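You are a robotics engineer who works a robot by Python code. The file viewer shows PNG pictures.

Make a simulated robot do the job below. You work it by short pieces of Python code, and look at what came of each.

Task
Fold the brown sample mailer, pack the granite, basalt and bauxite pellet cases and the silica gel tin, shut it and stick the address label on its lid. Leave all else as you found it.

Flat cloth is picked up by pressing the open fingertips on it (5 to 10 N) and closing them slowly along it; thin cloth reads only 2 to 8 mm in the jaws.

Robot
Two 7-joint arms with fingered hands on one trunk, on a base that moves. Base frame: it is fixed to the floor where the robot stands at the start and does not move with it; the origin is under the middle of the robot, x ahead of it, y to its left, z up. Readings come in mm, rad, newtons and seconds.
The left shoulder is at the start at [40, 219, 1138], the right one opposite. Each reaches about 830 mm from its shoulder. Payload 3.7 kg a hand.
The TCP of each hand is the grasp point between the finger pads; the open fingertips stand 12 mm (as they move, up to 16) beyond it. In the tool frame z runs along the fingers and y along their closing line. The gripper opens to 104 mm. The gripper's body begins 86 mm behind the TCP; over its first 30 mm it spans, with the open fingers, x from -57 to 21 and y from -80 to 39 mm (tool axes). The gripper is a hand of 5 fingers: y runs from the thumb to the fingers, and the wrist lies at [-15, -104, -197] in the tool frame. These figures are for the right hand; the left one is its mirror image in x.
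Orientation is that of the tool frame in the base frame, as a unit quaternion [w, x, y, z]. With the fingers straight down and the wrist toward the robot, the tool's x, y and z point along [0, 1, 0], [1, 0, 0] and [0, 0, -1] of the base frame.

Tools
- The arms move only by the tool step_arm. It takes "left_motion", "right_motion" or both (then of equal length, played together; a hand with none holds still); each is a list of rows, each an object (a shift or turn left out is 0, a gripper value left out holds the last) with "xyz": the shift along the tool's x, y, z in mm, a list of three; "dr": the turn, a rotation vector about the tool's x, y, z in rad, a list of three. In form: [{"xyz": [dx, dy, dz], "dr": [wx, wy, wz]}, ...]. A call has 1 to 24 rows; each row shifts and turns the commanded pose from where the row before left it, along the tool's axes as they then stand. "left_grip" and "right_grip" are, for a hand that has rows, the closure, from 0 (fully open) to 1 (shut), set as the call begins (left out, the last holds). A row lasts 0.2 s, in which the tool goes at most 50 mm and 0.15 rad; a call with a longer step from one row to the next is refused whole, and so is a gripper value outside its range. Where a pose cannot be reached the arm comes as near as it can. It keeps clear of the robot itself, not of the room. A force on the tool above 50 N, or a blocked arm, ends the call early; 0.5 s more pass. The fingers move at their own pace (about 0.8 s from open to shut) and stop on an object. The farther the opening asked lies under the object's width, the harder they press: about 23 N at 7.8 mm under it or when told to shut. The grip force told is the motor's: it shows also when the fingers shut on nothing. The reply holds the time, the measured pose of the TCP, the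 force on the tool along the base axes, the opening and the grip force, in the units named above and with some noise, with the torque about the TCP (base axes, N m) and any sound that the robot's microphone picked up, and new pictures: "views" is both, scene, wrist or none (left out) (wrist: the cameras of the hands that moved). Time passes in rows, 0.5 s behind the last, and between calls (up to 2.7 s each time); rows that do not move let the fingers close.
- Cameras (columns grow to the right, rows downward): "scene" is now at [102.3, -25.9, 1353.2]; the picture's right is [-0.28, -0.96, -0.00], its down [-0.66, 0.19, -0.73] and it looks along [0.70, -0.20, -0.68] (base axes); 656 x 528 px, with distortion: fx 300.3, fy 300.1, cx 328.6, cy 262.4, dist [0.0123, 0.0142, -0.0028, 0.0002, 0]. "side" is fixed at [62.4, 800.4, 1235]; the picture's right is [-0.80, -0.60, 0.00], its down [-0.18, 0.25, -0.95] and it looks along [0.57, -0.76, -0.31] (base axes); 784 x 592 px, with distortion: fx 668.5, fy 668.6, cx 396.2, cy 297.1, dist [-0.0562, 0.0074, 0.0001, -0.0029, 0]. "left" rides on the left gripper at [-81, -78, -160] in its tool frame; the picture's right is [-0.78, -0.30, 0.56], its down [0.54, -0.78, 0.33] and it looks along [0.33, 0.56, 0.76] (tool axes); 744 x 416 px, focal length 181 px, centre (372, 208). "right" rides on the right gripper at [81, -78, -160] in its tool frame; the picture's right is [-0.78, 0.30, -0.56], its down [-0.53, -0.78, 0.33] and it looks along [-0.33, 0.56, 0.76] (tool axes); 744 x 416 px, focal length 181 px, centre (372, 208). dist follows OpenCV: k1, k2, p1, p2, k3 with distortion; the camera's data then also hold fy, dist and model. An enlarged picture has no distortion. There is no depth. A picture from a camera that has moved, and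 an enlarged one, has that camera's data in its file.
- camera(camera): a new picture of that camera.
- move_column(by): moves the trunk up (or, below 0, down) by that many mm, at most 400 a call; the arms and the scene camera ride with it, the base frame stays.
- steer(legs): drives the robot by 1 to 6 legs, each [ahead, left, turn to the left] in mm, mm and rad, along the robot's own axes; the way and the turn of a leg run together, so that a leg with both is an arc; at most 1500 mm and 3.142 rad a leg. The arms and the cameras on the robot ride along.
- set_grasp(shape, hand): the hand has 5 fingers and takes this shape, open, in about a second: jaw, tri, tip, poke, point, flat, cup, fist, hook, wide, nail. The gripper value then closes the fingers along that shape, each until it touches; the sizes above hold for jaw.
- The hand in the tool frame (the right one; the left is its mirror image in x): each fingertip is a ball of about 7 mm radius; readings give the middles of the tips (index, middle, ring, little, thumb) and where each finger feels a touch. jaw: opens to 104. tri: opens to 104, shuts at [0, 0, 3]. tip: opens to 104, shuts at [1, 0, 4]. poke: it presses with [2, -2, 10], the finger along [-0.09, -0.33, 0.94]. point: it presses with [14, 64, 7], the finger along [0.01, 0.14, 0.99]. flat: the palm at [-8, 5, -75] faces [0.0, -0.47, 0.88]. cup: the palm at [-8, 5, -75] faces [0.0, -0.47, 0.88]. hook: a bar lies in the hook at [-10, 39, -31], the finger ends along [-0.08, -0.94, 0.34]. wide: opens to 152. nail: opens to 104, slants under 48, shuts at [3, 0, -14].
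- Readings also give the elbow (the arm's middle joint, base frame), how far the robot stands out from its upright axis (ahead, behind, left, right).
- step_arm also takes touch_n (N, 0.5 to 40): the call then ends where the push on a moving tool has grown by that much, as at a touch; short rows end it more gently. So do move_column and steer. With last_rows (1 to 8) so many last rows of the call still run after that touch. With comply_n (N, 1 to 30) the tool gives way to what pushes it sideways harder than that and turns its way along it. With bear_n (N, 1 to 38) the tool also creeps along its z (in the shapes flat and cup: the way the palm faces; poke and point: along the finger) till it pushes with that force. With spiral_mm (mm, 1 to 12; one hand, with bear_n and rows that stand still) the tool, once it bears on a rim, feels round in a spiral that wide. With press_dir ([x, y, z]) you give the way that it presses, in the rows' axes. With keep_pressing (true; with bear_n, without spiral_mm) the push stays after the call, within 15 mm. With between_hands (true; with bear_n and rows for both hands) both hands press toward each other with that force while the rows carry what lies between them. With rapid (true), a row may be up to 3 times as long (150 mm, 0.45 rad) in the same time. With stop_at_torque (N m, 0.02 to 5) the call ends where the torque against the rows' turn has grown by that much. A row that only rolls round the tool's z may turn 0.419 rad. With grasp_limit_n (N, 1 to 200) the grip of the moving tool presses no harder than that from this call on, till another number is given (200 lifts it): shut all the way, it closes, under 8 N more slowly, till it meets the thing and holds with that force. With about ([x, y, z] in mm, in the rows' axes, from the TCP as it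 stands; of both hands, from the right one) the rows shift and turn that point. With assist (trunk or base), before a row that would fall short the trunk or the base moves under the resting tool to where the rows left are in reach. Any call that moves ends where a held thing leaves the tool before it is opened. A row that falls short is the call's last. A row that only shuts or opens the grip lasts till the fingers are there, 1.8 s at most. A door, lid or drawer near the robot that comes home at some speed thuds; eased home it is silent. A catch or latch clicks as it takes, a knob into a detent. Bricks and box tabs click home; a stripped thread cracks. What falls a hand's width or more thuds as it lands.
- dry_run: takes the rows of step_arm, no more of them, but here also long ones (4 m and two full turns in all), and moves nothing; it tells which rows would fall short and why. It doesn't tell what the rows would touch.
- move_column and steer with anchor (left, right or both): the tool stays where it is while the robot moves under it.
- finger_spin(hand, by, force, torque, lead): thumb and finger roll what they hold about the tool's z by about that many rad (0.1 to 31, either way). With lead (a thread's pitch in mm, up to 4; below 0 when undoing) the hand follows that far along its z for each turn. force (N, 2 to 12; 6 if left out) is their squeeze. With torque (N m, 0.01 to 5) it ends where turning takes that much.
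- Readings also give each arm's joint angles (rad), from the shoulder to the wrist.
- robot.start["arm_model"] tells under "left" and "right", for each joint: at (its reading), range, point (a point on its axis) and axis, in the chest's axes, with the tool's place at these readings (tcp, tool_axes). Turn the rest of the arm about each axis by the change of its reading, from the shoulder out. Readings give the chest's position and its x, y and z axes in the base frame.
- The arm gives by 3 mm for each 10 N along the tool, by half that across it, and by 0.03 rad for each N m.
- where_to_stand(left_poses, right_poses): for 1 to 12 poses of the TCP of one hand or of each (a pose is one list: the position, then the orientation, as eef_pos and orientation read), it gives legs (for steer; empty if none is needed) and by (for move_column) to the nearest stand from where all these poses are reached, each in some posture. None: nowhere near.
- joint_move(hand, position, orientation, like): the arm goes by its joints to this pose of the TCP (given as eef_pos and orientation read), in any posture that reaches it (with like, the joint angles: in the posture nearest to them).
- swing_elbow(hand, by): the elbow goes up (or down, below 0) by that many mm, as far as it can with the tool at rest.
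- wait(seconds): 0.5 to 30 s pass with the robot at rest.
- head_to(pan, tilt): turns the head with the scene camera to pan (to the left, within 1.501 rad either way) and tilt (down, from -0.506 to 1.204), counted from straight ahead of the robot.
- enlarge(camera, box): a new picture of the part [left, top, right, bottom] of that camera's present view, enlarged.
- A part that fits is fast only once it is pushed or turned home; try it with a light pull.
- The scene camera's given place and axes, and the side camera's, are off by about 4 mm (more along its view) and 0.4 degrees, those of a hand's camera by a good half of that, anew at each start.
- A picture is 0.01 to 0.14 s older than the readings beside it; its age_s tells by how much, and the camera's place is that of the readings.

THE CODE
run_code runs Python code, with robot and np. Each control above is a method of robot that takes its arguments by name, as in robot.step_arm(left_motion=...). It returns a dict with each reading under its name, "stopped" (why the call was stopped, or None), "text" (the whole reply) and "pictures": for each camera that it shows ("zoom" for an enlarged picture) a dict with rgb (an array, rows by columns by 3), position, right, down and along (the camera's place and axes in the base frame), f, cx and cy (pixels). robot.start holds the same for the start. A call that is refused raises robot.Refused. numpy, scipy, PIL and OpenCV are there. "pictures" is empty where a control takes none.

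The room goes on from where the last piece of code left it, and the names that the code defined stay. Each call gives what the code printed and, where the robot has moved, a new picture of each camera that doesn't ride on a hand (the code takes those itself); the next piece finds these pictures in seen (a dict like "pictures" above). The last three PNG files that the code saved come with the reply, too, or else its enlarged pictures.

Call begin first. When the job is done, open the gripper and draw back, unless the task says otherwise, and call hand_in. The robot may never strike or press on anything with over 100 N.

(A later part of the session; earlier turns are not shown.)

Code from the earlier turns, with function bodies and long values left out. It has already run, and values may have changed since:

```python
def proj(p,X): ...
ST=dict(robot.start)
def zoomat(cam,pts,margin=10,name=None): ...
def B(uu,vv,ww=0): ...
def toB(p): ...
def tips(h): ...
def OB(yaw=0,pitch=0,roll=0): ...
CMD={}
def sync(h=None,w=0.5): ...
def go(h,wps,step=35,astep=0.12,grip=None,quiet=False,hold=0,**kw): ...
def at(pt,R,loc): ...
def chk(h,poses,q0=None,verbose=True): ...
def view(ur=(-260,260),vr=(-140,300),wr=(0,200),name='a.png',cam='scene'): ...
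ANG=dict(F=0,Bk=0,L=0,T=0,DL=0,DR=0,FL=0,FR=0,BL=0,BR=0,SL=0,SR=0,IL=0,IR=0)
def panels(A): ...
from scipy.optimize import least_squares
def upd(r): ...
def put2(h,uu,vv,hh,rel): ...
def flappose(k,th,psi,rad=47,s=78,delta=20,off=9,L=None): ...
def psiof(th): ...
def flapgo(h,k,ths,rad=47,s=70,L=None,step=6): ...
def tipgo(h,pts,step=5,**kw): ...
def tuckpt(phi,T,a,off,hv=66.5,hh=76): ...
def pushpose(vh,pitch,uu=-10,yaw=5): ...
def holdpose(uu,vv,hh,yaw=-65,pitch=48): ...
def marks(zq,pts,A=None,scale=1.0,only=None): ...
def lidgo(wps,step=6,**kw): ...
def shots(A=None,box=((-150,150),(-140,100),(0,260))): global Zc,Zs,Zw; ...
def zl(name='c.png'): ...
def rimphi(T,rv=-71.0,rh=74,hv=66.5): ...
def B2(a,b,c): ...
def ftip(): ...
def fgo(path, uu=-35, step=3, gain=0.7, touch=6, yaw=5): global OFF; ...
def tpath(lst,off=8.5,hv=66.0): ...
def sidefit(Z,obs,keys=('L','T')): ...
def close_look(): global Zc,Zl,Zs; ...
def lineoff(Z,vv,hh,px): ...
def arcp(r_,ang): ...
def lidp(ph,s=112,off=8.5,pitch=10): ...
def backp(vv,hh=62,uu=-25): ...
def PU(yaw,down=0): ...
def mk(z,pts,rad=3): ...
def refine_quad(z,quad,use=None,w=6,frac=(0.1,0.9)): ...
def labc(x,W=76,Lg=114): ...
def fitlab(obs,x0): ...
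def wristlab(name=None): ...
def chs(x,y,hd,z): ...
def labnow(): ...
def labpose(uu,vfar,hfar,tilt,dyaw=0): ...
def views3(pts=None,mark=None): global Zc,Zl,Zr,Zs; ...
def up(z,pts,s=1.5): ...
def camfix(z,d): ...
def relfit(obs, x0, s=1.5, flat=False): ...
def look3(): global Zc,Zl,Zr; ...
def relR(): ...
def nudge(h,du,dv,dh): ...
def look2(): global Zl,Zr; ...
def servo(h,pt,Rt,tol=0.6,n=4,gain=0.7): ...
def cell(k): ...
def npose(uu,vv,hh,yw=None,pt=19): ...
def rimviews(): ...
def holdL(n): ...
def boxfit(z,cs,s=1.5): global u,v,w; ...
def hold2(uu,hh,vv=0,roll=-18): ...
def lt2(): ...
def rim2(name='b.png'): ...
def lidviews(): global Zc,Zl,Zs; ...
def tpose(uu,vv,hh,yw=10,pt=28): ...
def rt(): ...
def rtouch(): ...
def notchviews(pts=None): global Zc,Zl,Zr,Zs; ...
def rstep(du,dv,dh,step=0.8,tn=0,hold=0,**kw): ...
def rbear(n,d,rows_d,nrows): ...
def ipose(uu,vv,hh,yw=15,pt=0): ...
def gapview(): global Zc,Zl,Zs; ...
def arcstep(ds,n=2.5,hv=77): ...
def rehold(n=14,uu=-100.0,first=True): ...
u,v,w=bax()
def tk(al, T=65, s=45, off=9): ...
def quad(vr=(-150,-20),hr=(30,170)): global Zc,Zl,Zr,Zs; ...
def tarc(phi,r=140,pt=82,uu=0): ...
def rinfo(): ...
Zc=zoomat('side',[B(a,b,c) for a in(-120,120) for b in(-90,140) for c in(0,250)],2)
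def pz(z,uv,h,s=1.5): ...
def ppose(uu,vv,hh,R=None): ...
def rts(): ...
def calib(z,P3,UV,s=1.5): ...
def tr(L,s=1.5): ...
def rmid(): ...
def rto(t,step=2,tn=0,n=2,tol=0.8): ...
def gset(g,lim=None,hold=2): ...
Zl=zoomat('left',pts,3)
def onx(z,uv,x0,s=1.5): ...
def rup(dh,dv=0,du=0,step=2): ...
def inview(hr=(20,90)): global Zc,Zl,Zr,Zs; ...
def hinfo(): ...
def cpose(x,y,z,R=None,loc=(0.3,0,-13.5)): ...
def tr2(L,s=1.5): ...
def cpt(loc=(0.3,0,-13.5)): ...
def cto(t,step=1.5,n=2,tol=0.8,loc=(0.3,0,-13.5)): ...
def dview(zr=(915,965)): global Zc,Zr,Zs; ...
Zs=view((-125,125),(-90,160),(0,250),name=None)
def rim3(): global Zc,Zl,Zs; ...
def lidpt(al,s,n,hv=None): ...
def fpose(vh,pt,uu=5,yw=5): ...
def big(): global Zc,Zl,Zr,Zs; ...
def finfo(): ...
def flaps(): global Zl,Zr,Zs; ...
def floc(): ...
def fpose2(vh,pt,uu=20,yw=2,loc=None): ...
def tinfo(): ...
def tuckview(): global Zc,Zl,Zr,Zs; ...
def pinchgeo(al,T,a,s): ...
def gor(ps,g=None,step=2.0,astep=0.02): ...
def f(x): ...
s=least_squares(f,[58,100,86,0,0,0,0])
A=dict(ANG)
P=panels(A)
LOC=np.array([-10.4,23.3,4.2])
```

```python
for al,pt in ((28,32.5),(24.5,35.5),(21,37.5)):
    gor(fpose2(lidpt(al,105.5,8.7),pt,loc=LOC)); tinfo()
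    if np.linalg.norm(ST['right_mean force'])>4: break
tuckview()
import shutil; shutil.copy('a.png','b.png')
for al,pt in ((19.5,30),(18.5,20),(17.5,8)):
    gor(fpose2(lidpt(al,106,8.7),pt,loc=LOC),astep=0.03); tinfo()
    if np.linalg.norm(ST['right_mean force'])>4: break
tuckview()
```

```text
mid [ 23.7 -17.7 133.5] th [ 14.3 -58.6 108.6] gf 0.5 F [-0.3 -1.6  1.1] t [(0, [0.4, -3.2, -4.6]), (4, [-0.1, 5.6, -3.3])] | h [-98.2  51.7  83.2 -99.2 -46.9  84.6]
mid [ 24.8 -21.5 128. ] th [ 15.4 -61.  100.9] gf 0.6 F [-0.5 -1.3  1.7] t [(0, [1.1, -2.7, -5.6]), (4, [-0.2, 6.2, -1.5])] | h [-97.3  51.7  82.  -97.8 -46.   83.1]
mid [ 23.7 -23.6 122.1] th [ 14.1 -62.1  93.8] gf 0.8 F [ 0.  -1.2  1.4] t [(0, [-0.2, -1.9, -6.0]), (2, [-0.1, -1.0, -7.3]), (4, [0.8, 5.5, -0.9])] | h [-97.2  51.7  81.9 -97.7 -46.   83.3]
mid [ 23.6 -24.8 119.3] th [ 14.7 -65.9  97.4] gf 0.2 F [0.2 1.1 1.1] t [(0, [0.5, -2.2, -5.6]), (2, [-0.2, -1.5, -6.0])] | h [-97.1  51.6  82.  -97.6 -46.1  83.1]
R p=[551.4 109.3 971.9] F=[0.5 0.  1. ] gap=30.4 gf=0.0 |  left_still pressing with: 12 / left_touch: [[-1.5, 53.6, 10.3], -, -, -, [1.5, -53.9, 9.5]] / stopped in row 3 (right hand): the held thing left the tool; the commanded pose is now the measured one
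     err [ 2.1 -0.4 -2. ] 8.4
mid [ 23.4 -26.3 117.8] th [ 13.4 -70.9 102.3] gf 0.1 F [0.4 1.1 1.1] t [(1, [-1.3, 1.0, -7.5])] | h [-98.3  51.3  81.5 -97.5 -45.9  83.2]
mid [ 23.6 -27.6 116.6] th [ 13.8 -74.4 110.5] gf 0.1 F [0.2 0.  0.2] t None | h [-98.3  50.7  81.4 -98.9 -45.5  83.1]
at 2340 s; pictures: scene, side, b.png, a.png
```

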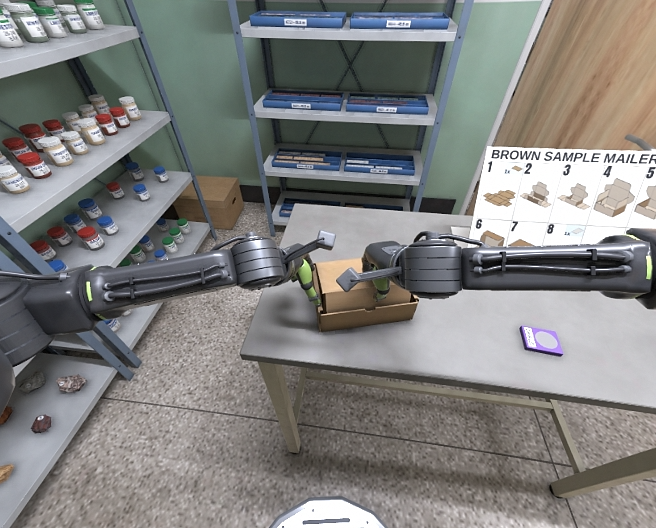

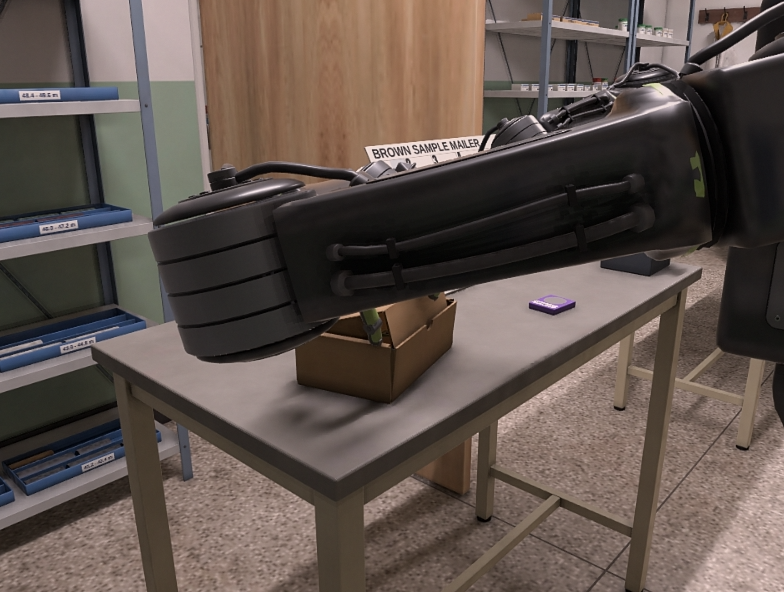

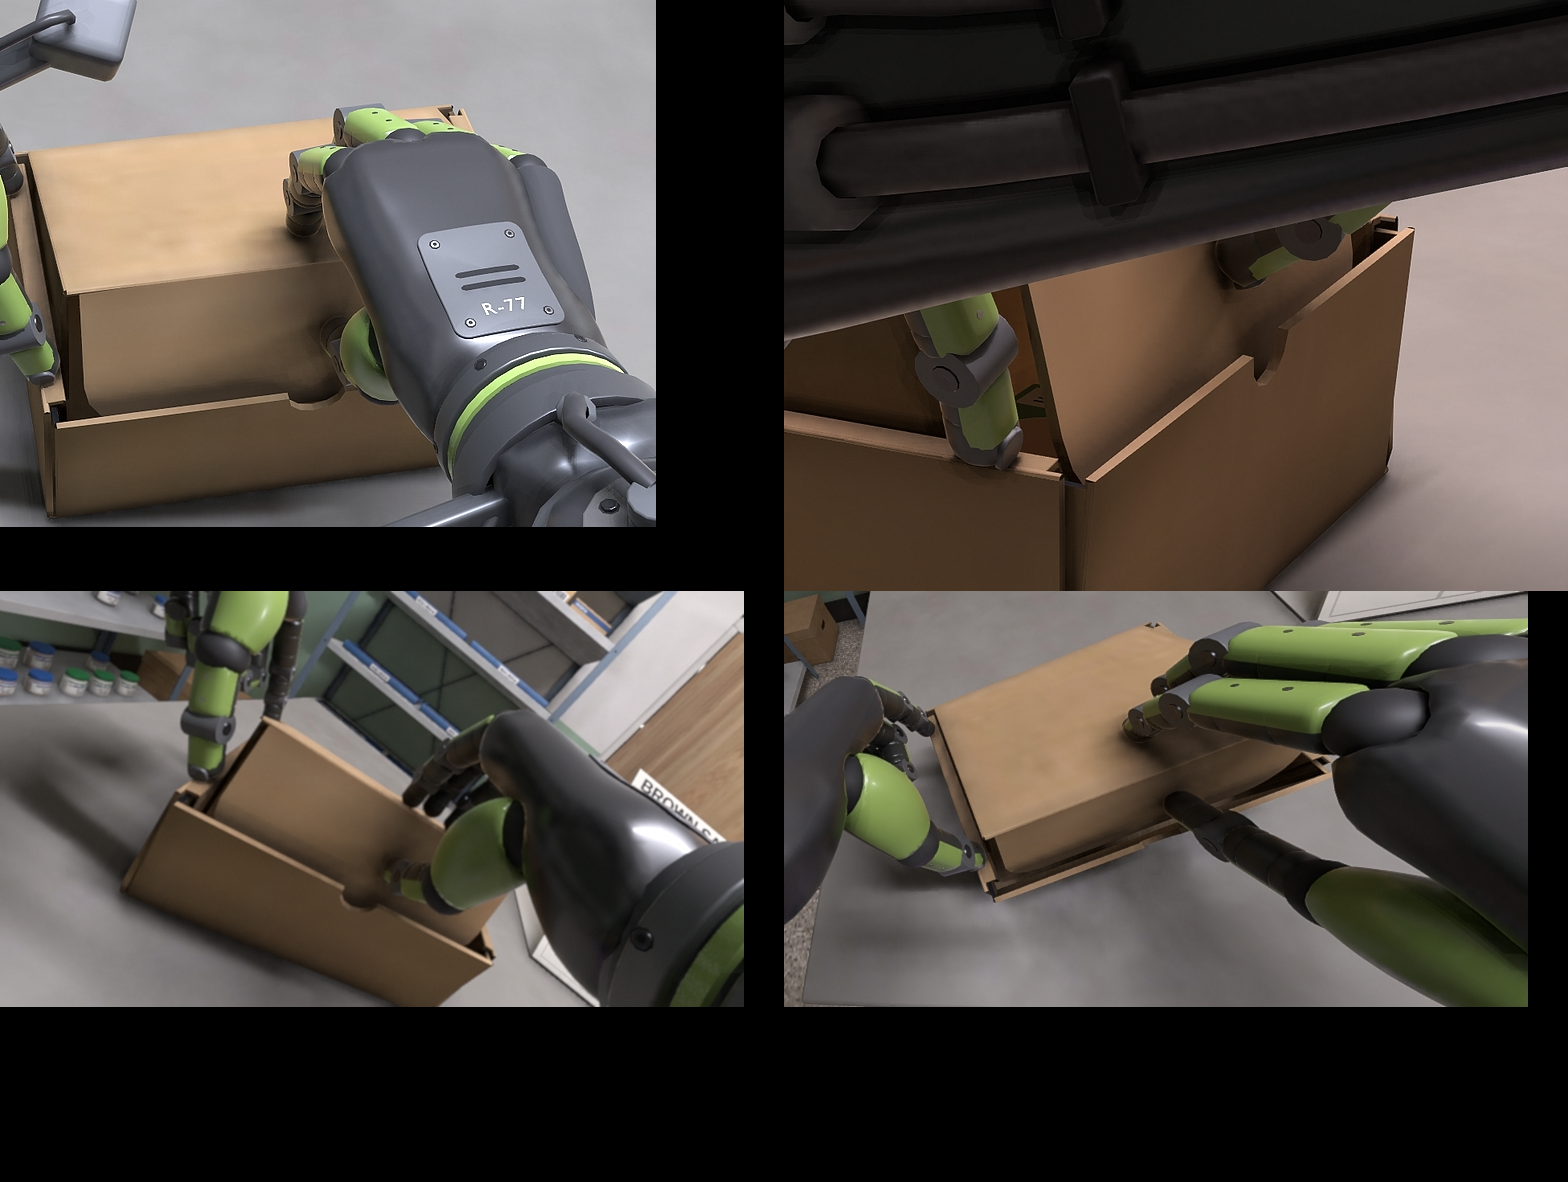

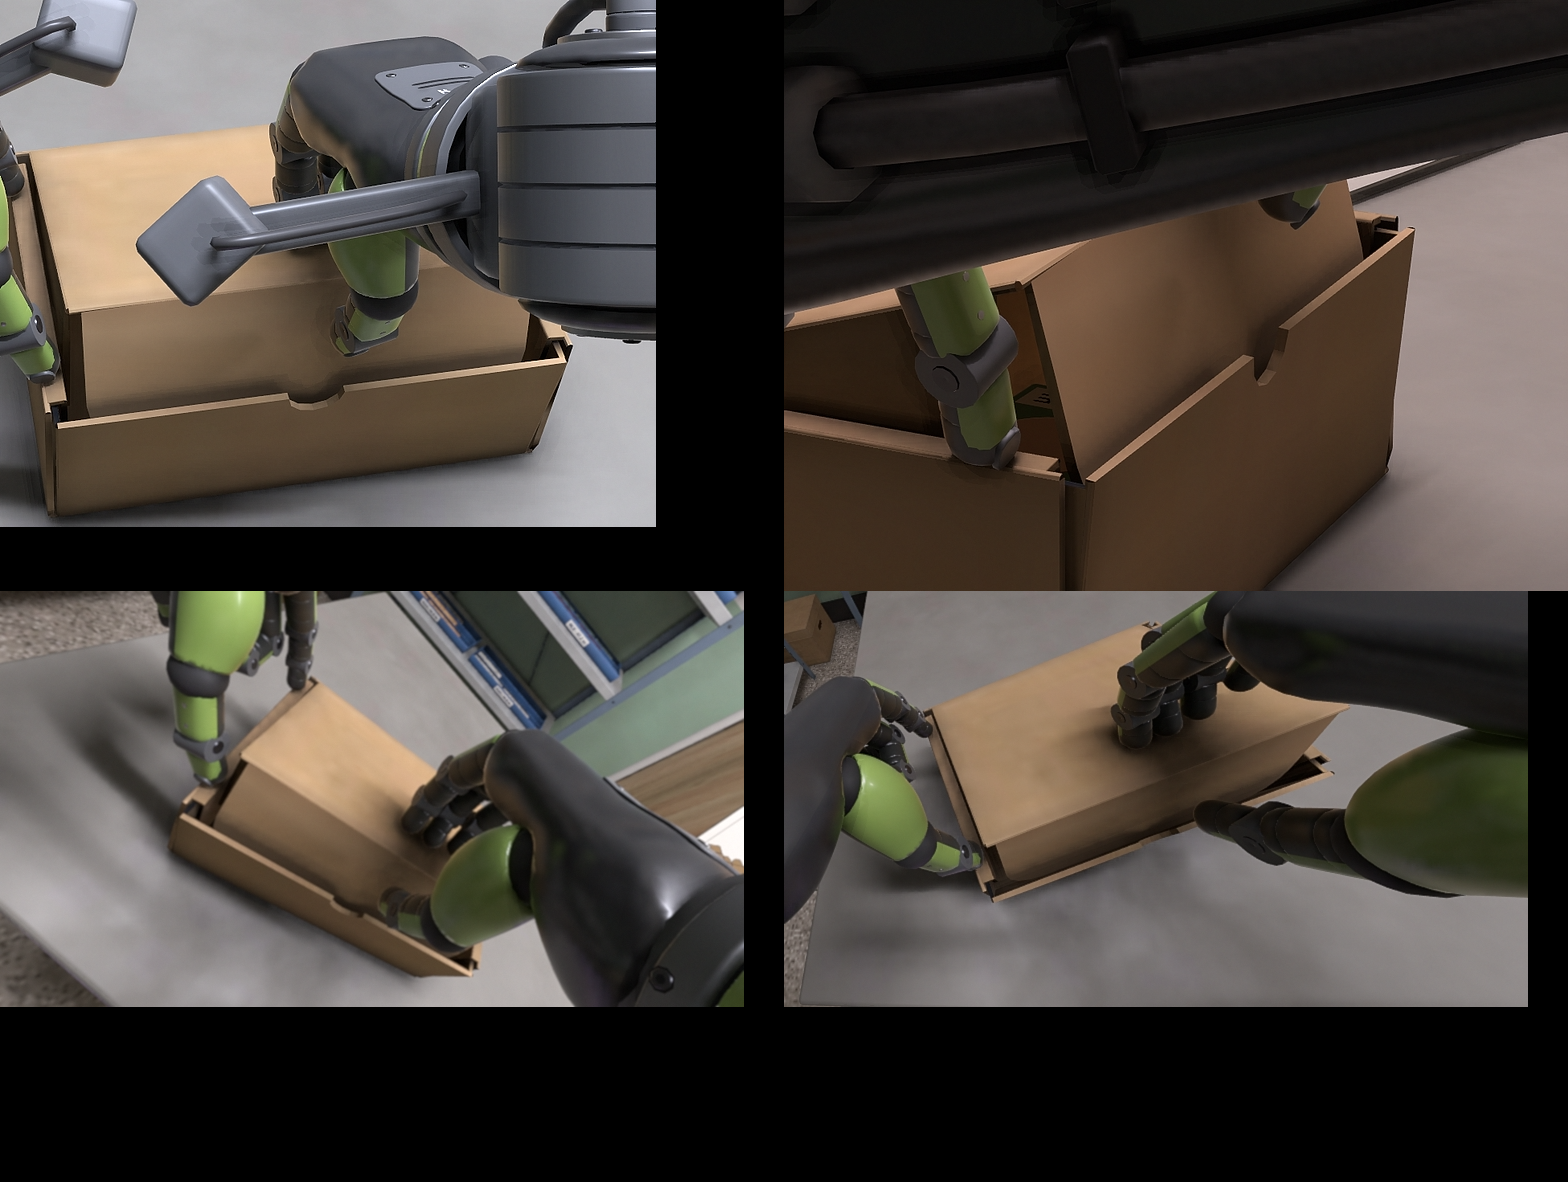

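```python
p,R=CMD['right']; go('right',(p+[0,0,8],R),step=3,quiet=True)
LOC=np.array([-10.4,44,4.2])
gor(fpose2(lidpt(17.5,108,16),8,uu=12,loc=LOC),g=0.3,step=5); tinfo()
for al in (15,10,6,2,-0.5):
    gor(fpose2(lidpt(al,110,8.7),8,uu=10,loc=LOC),step=1.6); tinfo()
    if np.linalg.norm(ST['right_mean force'])>3.5: break
tuckview()
```

```text
mid [ 15.1 -26.6 125.1] th [   6.8 -112.4  112.6] gf 0.1 F [-0.3  0.3 -0.3] t None | h [-100.1   51.    82.2  -99.7  -45.2   83.3]
mid [ 10.6 -31.8 113.9] th [   2.4 -118.9  101.5] gf 0.0 F [0.1 0.3 0.8] t [(1, [-1.8, 1.0, -8.3])] | h [-100.2   51.5   82.1  -98.4  -44.8   84.2]
mid [ 13.5 -35.6 105.1] th [   5.3 -122.6   92.6] gf 0.1 F [-0.5  0.7  1.5] t [(1, [-2.4, 1.0, -7.3])] | h [-99.   52.7  81.7 -99.1 -44.6  82.5]
mid [ 12.9 -36.3  95.5] th [   5.1 -122.2   83.9] gf 0.0 F [-0.2 -0.1 -0.2] t None | h [-98.4  52.   82.  -99.  -45.8  83.6]
mid [ 14.5 -38.5  90.2] th [   6.3 -125.2   78.6] gf 0.1 F [-0.1  0.6  0.7] t None | h [-97.5  52.2  81.4 -98.8 -46.   83.6]
mid [ 13.7 -37.6  84.4] th [   4.8 -124.6   72.5] gf 0.1 F [ 0.5 -0.1  0.9] t [(1, [-1.1, 1.1, -7.6])] | h [-98.9  52.   81.7 -98.9 -45.7  83.5]
at 2355 s; pictures: scene, side, a.png
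```

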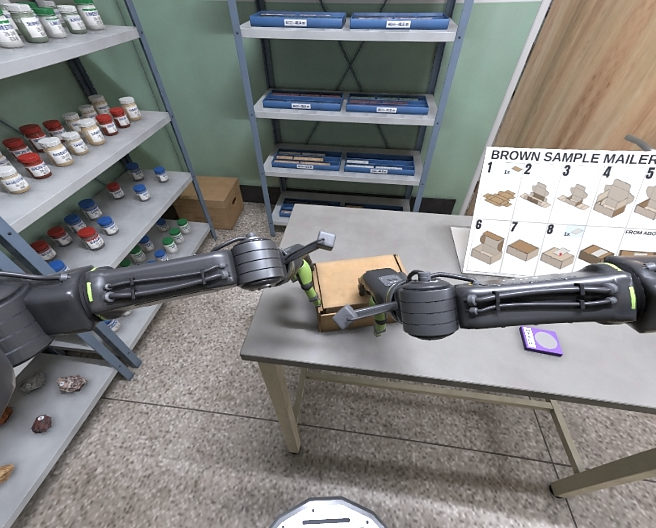

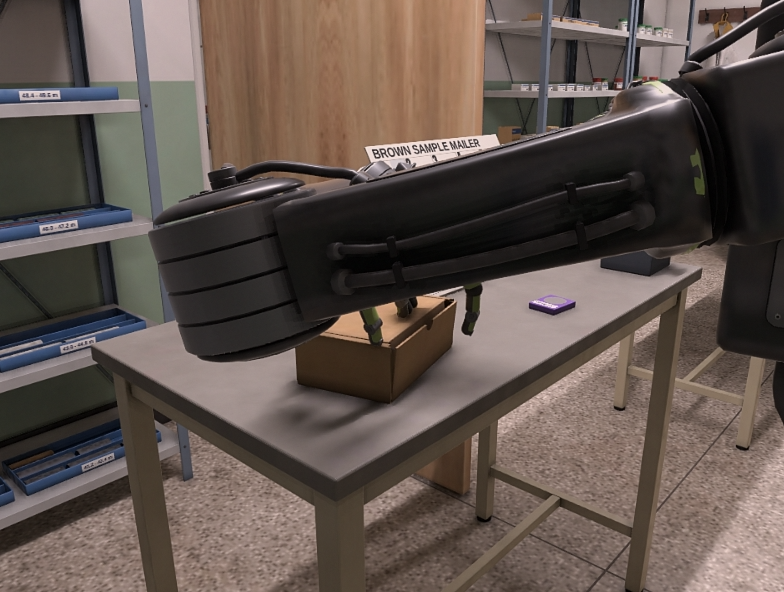

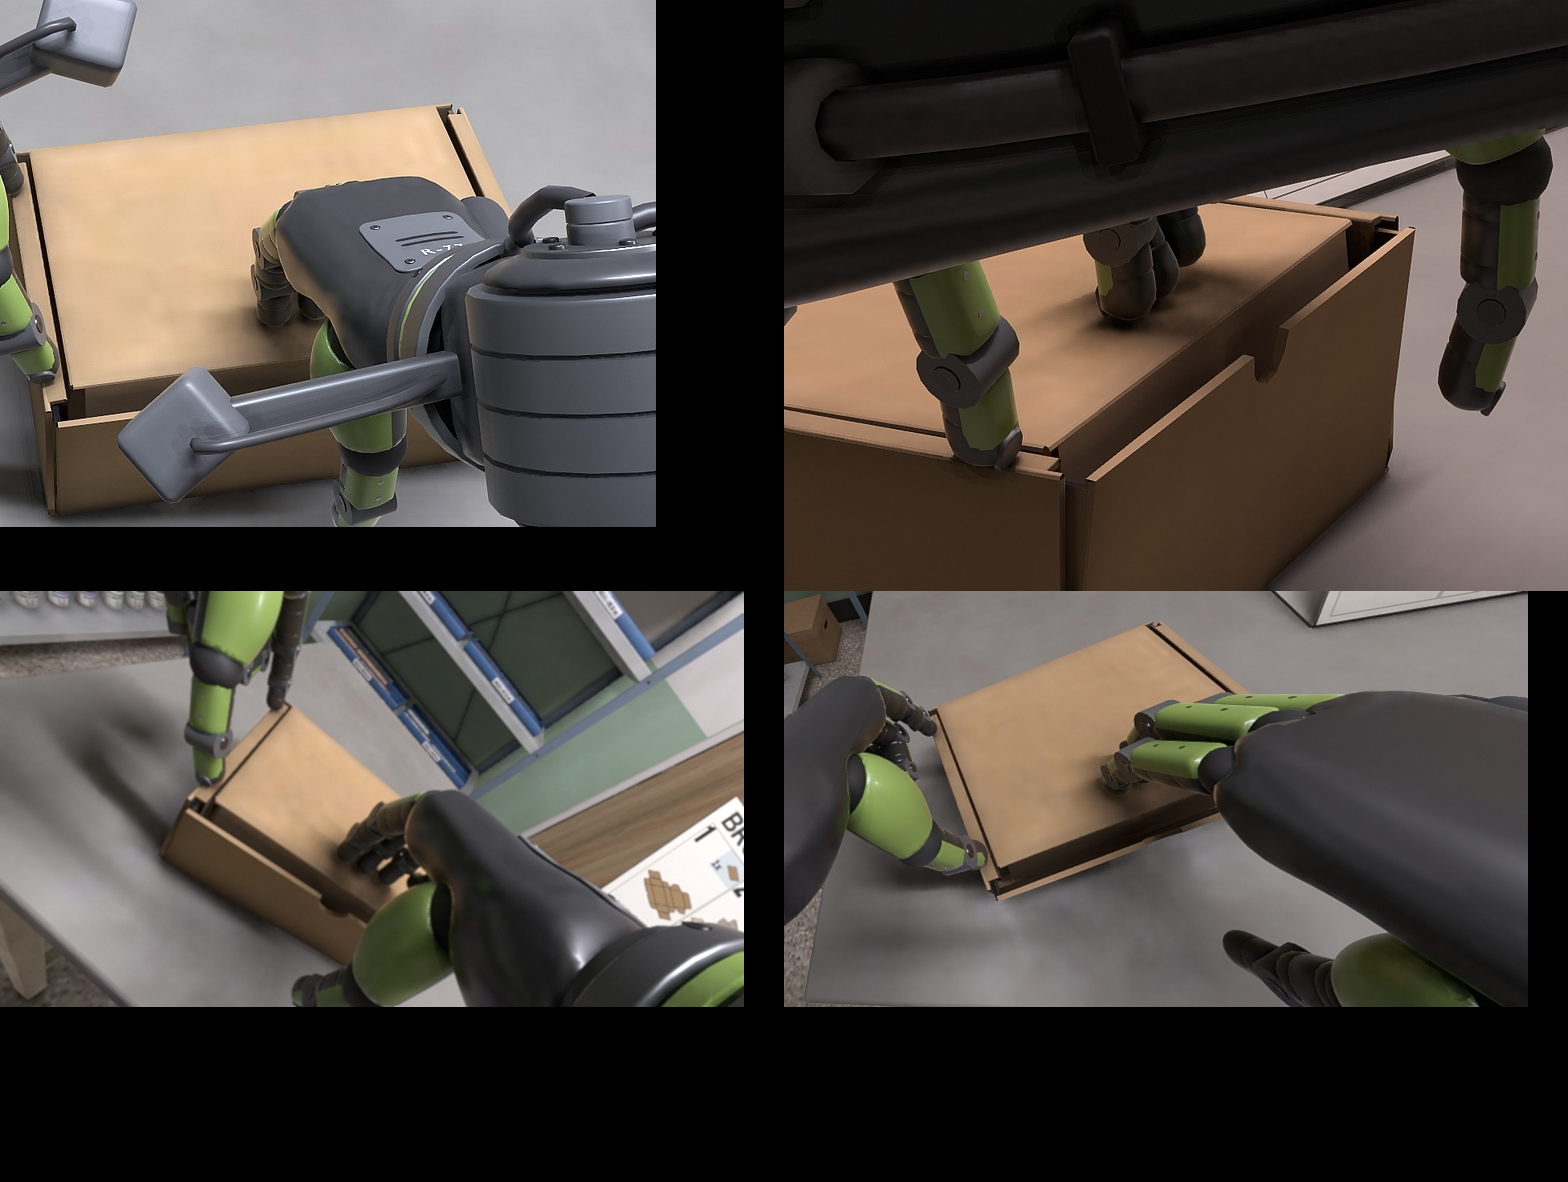

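```python
p,R=CMD['right']; go('right',(p+[0,0,14],R),step=4,quiet=True)
THL=np.array(ST['right_fingertips'][4])
def thp(uu,vv,hh,yw=10,pt=32): return at(B2(uu,vv,hh),OB(yw,pt),THL)
go('right',[thp(-10,-115,75,8,25),thp(-24,-92,62)],step=5,astep=0.04,quiet=True); sync('right'); tinfo()
go('right',[thp(-24,-82,62)],step=2,quiet=True); tinfo()
for k in range(10):
    p,R=CMD['right']; go('right',(p+1.4*v,R),step=0.7,quiet=True); tinfo()
    F=np.array(ST['right_mean force'])
    if -F@v>4.2 or toB(tips('right')[4])[1]>-72.5: break
tuckview()
```

```text
mid [-23.5 -17.  109.7] th [-21.2 -91.   63.3] gf 0.0 F [0.1 0.5 0.2] t None | h [-99.4  52.   81.6 -99.  -45.8  82.7]
mid [-22.9  -6.4 108.9] th [-21.1 -80.4  62.5] gf 0.0 F [ 0.7  0.1 -0.1] t None | h [-97.7  52.3  81.9 -98.4 -46.4  82.8]
mid [-22.7  -6.2 108.9] th [-20.9 -80.3  62.5] gf 0.0 F [-0.5  0.2 -0.4] t None | h [-98.1  51.1  81.2 -99.4 -45.3  84.1]
mid [-23.6  -4.4 108.9] th [-21.3 -79.9  62.6] gf 0.0 F [-0.2 -0.8 -0.1] t [(4, [0.9, 7.9, 1.0])] | h [-98.9  52.4  81.5 -98.6 -46.5  82.5]
mid [-22.3  -3.4 107.9] th [-20.  -79.   61.6] gf 0.1 F [-0.1 -1.4 -0.3] t [(4, [0.4, 6.5, 0.2])] | h [-99.   52.8  81.4 -99.  -46.8  83.6]
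mid [-23.2  -3.2 108.5] th [-21.2 -78.9  62.4] gf 0.1 F [ 0.  -3.2 -0.2] t [(4, [0.1, 5.9, -0.0])] | h [-99.   52.7  81.7 -98.3 -45.7  83. ]
mid [-22.9  -2.6 106.7] th [-20.2 -77.5  61.3] gf 0.0 F [ 0.4 -3.6 -0.8] t [(4, [-0.3, 5.2, -0.7])] | h [-99.7  52.4  81.9 -98.1 -46.3  84. ]
mid [-23.4   0.9 107.4] th [-21.3 -74.5  60.6] gf 0.0 F [ 0.8 -4.2  1. ] t [(4, [-0.3, 6.6, 0.8])] | h [-99.6  52.4  82.  -97.9 -47.2  83.8]
mid [-23.2   2.2 107.7] th [-21.7 -72.8  61.3] gf 0.0 F [-0.2 -4.  -0.5] t [(4, [-0.0, 5.4, -0.1])] | h [-98.2  52.2  81.9 -98.3 -46.2  84.5]
mid [-21.8   3.3 108.2] th [-19.5 -72.7  61.4] gf 0.0 F [ 0.  -3.6 -0.1] t [(4, [-0.1, 6.1, 0.5])] | h [-97.7  51.7  81.3 -98.5 -46.3  82.9]
mid [-21.5   3.  107.4] th [-19.3 -73.1  60.7] gf 0.1 F [ 0.4 -4.7 -0.2] t [(4, [-0.3, 6.0, 0.2])] | h [-98.9  51.6  81.  -98.7 -46.2  83.2]
at 2375 s; pictures: scene, side, a.png
```

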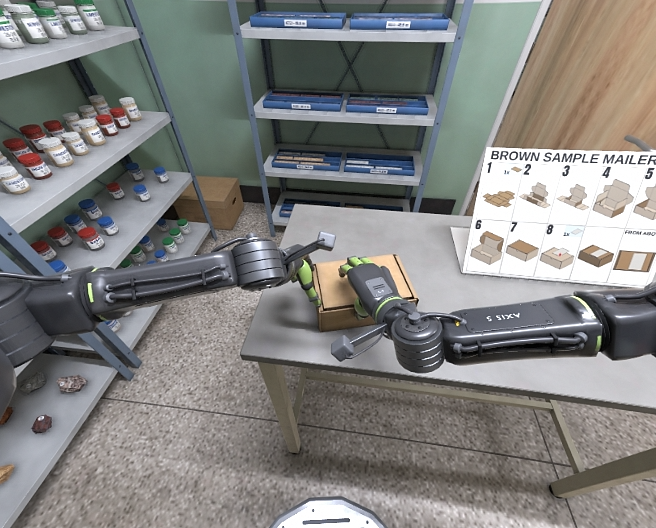

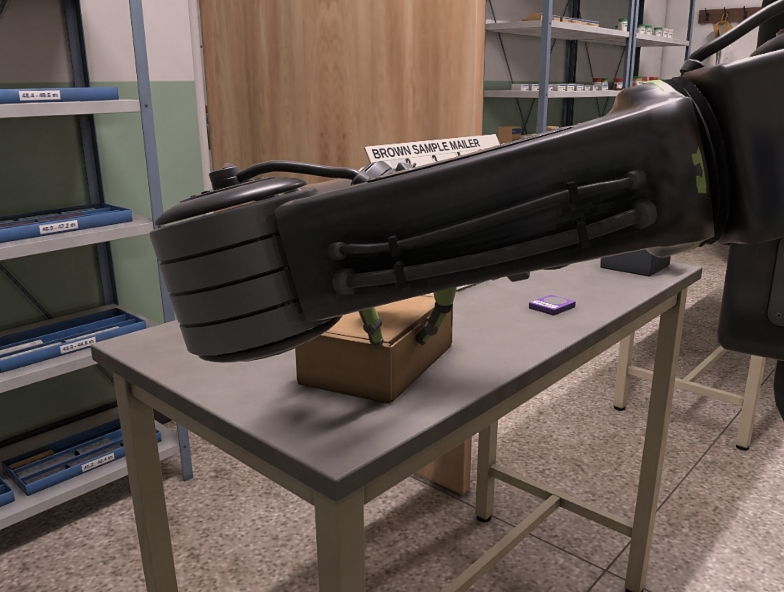

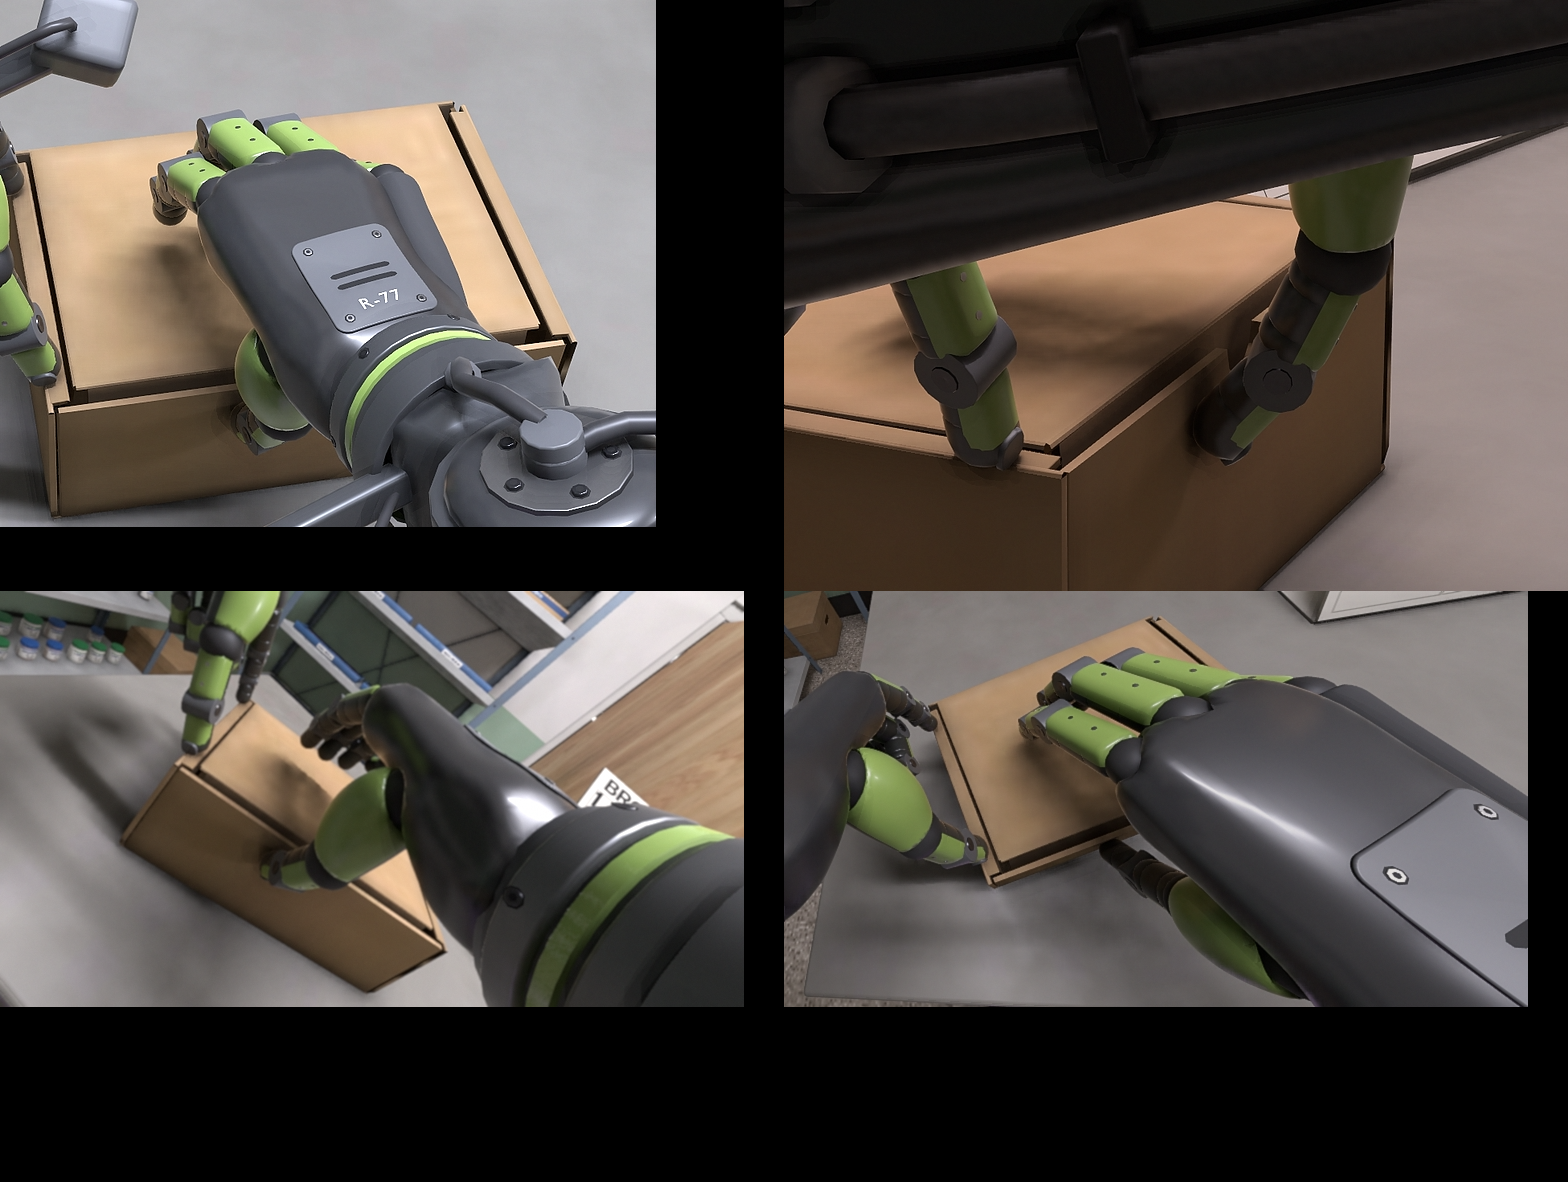

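```python
p,R=CMD['right']; go('right',(p-12*v,R),step=2,quiet=True); p,R=CMD['right']
go('right',[(p-10*v+[0,0,50],R),(B(70,-40,175),OB(30,10))],step=14,astep=0.06,quiet=True,grip=0.3)
go('right',[(None,None)],grip=1.0,grasp_limit_n=8,hold=3,quiet=True); print(ST['right_fingertips'])
ix=np.array(ST['right_fingertips'][0])
def backp(vv,hh=62,uu=-25): return at(B2(uu,vv,hh),OB(70,0),ix)
chk('right',[backp(0,170,60),backp(105,130,0),backp(100),backp(75)])
go('right',[backp(20,160,50),backp(100,125,-10),backp(96)],step=14,astep=0.06,quiet=True); sync('right')
print(np.round([toB(t) for t in tips('right')],1))
gapview()
```

```text
[[6.1, 4.1, 3.7], [-10.1, 1.4, 3.9], [-26.4, 3.8, 0.1], [-42.1, 40.9, -12.3], [-0.7, -4.8, 2.9]]
[ 614.   66. 1034.] e=0.000 [ 1.78  0.7  -1.87  1.34  2.27 -1.   -0.93] elbow [ 373. -205. 1264.]
[705. 146. 994.] e=0.000 [ 1.58  0.2  -1.79  0.53  2.36 -1.17 -1.18] elbow [ 427.  -53. 1217.]
[695. 169. 926.] e=0.000 [ 1.47  0.15 -1.8   0.52  2.35 -1.06 -1.21] elbow [ 425.  -39. 1181.]
[671. 164. 926.] e=0.000 [ 1.51  0.29 -1.84  0.82  2.31 -0.94 -1.09] elbow [ 423.  -83. 1193.]
[[-21.1  96.7  61.1]
 [-13.  110.9  60.9]
 [ -9.6 127.1  64.7]
 [-25.4 149.6  76.9]
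 [-11.2 100.3  63.1]]
at 2391 s; pictures: scene, side, b.png
```

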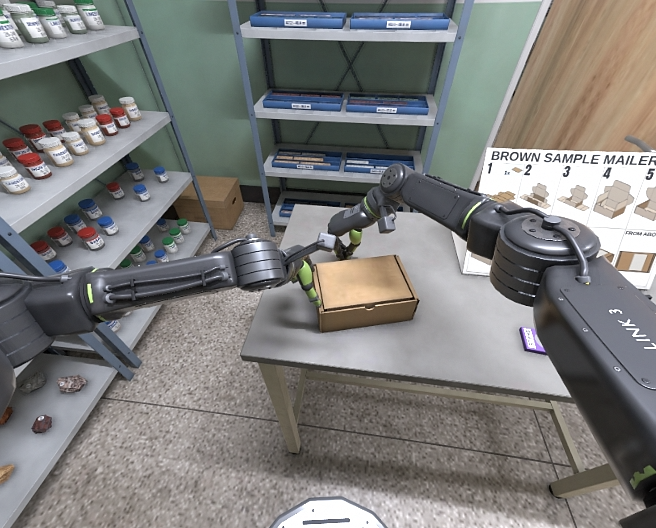

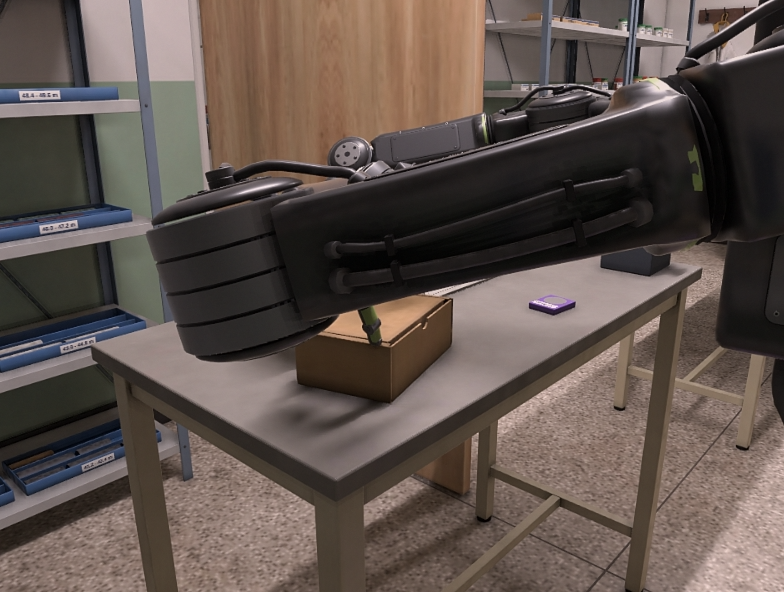

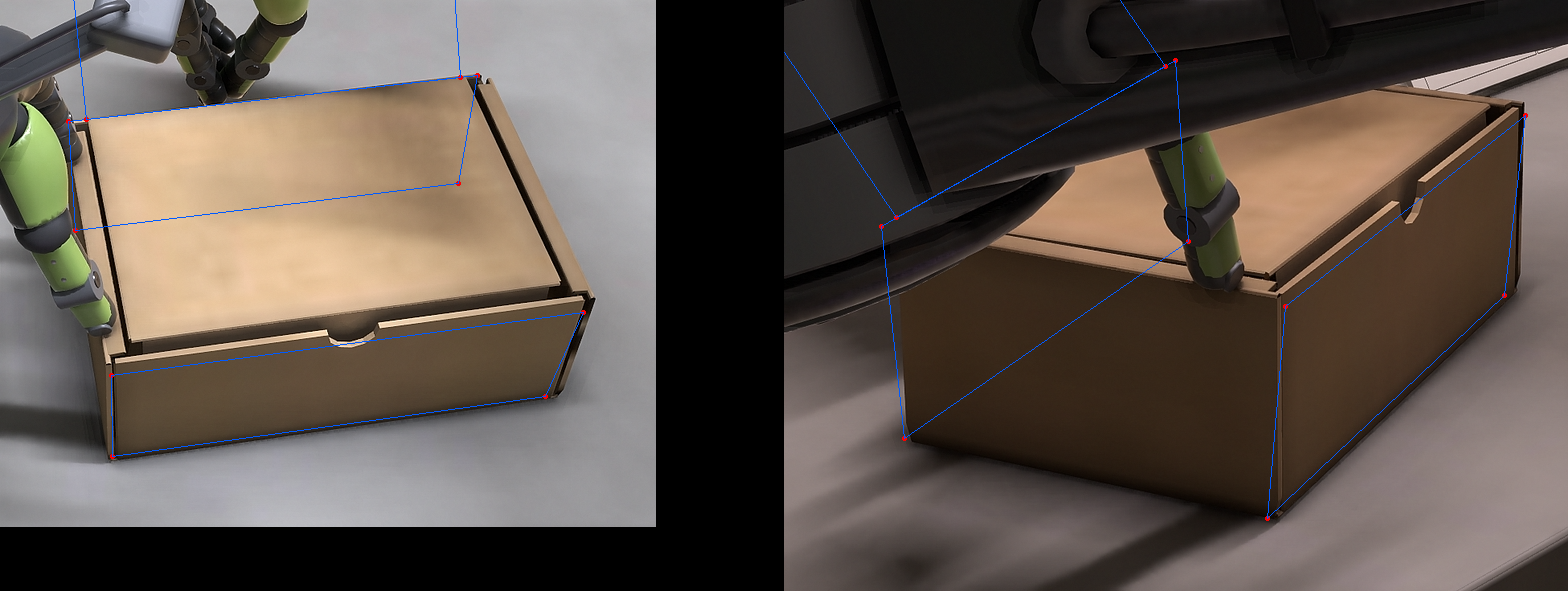

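```python
def binfo():
    ST.pop('right_touch',None); upd(robot.wait(seconds=0.5)); F=np.array(ST['right_mean force'])
    print('idx',np.round(toB(tips('right')[0]),1),'F',np.round([F@u,F@v,F[2]],1),'t',rtouch(),'| h',lt2().ravel()); return F@v
go('right',[backp(86)],step=2,quiet=True); binfo()
for k in range(12):
    p,R=CMD['right']; go('right',(p-1.3*v,R),step=0.7,quiet=True); fv=binfo()
    if fv>4.5 or toB(tips('right')[0])[1]<75: break
gapview()
```

```text
idx [-22.9  87.   62.5] F [-0.   0.   0.4] t None | h [-97.5  51.6  80.7 -96.7 -45.1  82.6]
idx [-22.9  83.9  62.6] F [-0.  -0.1 -0. ] t None | h [-98.   51.4  81.3 -98.4 -43.7  82.6]
idx [-21.2  84.3  62.9] F [ 0.  -0.1 -0.1] t None | h [-97.5  51.9  81.4 -96.8 -44.6  82.6]
idx [-22.2  82.5  63.2] F [0.  0.3 0.1] t None | h [-99.1  52.3  80.  -99.9 -43.4  82.3]
idx [-21.8  82.1  62.6] F [-0.3 -0.3 -0.1] t None | h [-98.7  52.5  81.5 -98.8 -46.8  82.5]
idx [-22.   80.5  62.1] F [-0.7  1.7 -0.1] t None | h [-98.7  52.7  81.5 -98.6 -47.2  82. ]
idx [-20.5  80.1  61.4] F [-0.5  1.8 -0.2] t None | h [-98.1  52.4  81.5 -98.2 -46.1  83. ]
idx [-20.9  78.9  63.1] F [-0.6  2.5  0.1] t None | h [-98.5  52.3  80.  -98.4 -46.2  83.2]
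idx [-20.7  76.9  62.2] F [-0.5  2.3  0.1] t None | h [-99.1  52.   80.5 -98.6 -46.2  82.8]
idx [-20.9  77.3  63.4] F [0.2 2.6 0. ] t None | h [-99.1  52.1  80.4 -98.7 -46.1  82.6]
idx [-20.9  74.5  63.2] F [ 0.3  3.3 -0.2] t None | h [-98.6  51.2  81.4 -99.4 -45.9  82. ]
at 2408 s; pictures: scene, side, b.png
```

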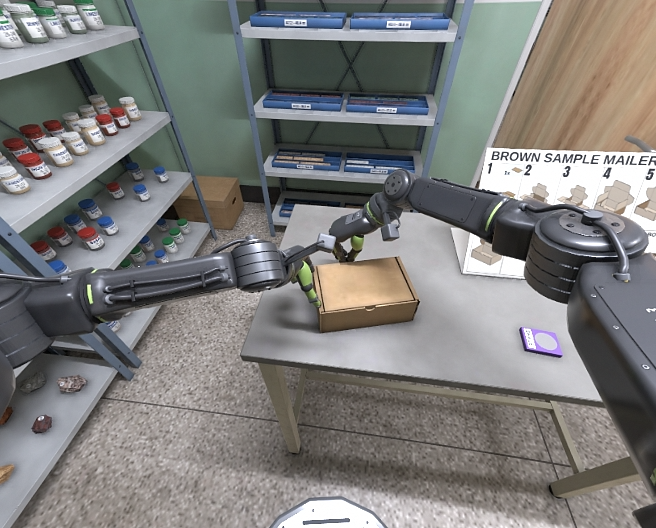

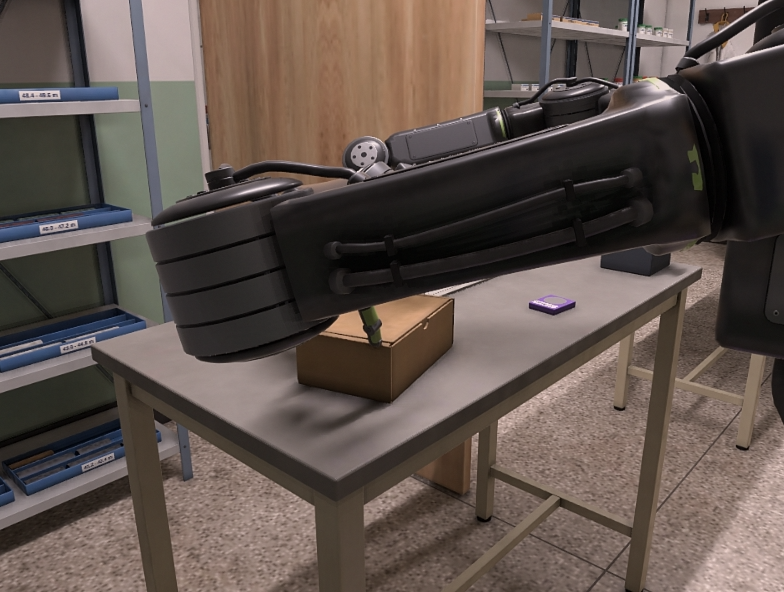

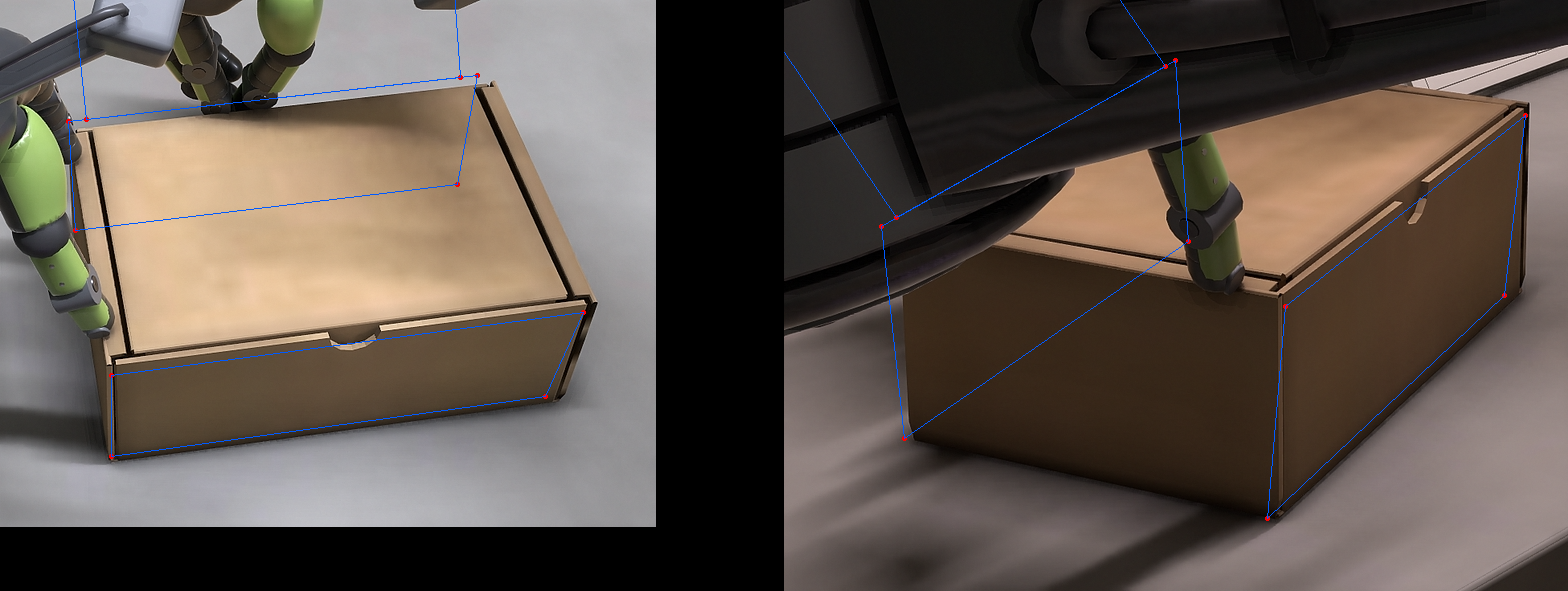

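```python
p,R=CMD['right']; go('right',(p+14*v,R),step=2.5,quiet=True)
sync('left',0); p,R=CMD['left']
go('left',(p+[0,0,25]-2*u,R),step=4,quiet=True); sync('left'); p,R=CMD['left']
go('left',[(p+[0,0,25]-30*u,R),(B(-200,-40,170),OB(0,0,-22))],step=14,quiet=True)
MT=np.array(ST['right_fingertips'][1])
def mp(uu,vv,hh,yw=30,pt=5): return at(B2(uu,vv,hh),OB(yw,pt),MT)
go('right',[backp(92,120,0),mp(10,20,125,50),mp(5,-48,100)],step=12,astep=0.06,quiet=True); sync('right')
p,R=CMD['right']; r=go('right',(p+[0,0,-26],R),step=1,touch_n=4.5); upd(robot.wait(seconds=1.0))
print(np.round([toB(t) for t in tips('right')],1),ST['right_mean force'])
sync('right',0); p,R=CMD['right']; go('right',(p+[0,0,15],R),step=3,quiet=True)
go('right',[(B(60,-70,170),OB(30,5)),(B(220,-120,230),OB(30,5))],step=20,quiet=True); upd(robot.wait(seconds=2))
Zs=view((-125,125),(-80,80),(0,90),name=None); up(Zs,[]).save('a.png')
Zc=zoomat('side',[B(a,b,c) for a in(-110,110) for b in(-75,75) for c in(0,85)],2); up(Zc,[]).save('b.png')
Zl=zoomat('left',[B(a,b,c) for a in(-110,110) for b in(-75,75) for c in(40,85)],2); up(Zl,[]).save('c.png')
```

```text
L p=[576.8 231.5 961.3] F=[0.2 0.2 0.1] gap=80.9 gf=0.0 |  
     err [-1.3 -2.2 -8.5] 0.0
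R p=[541.6 122.7 943.3] F=[-0.7 -0.4  0. ] gap=0.1 gf=8.5 |  stopped in row 24 (right hand): the force on the tool changed by as much as was asked; the commanded pose now lies on the row's line, as far along as the tool got
     err [ 1.4 -0.7  5.5] 0.2
[[ -6.6 -56.8  79.4]
 [  7.3 -46.5  79.9]
 [ 20.1 -38.6  83.7]
 [ 23.1 -12.1  97.7]
 [  3.4 -58.7  81.7]] [0.35, 0.16, 0.95]
at 2439 s; pictures: scene, side, a.png, b.png, c.png
```

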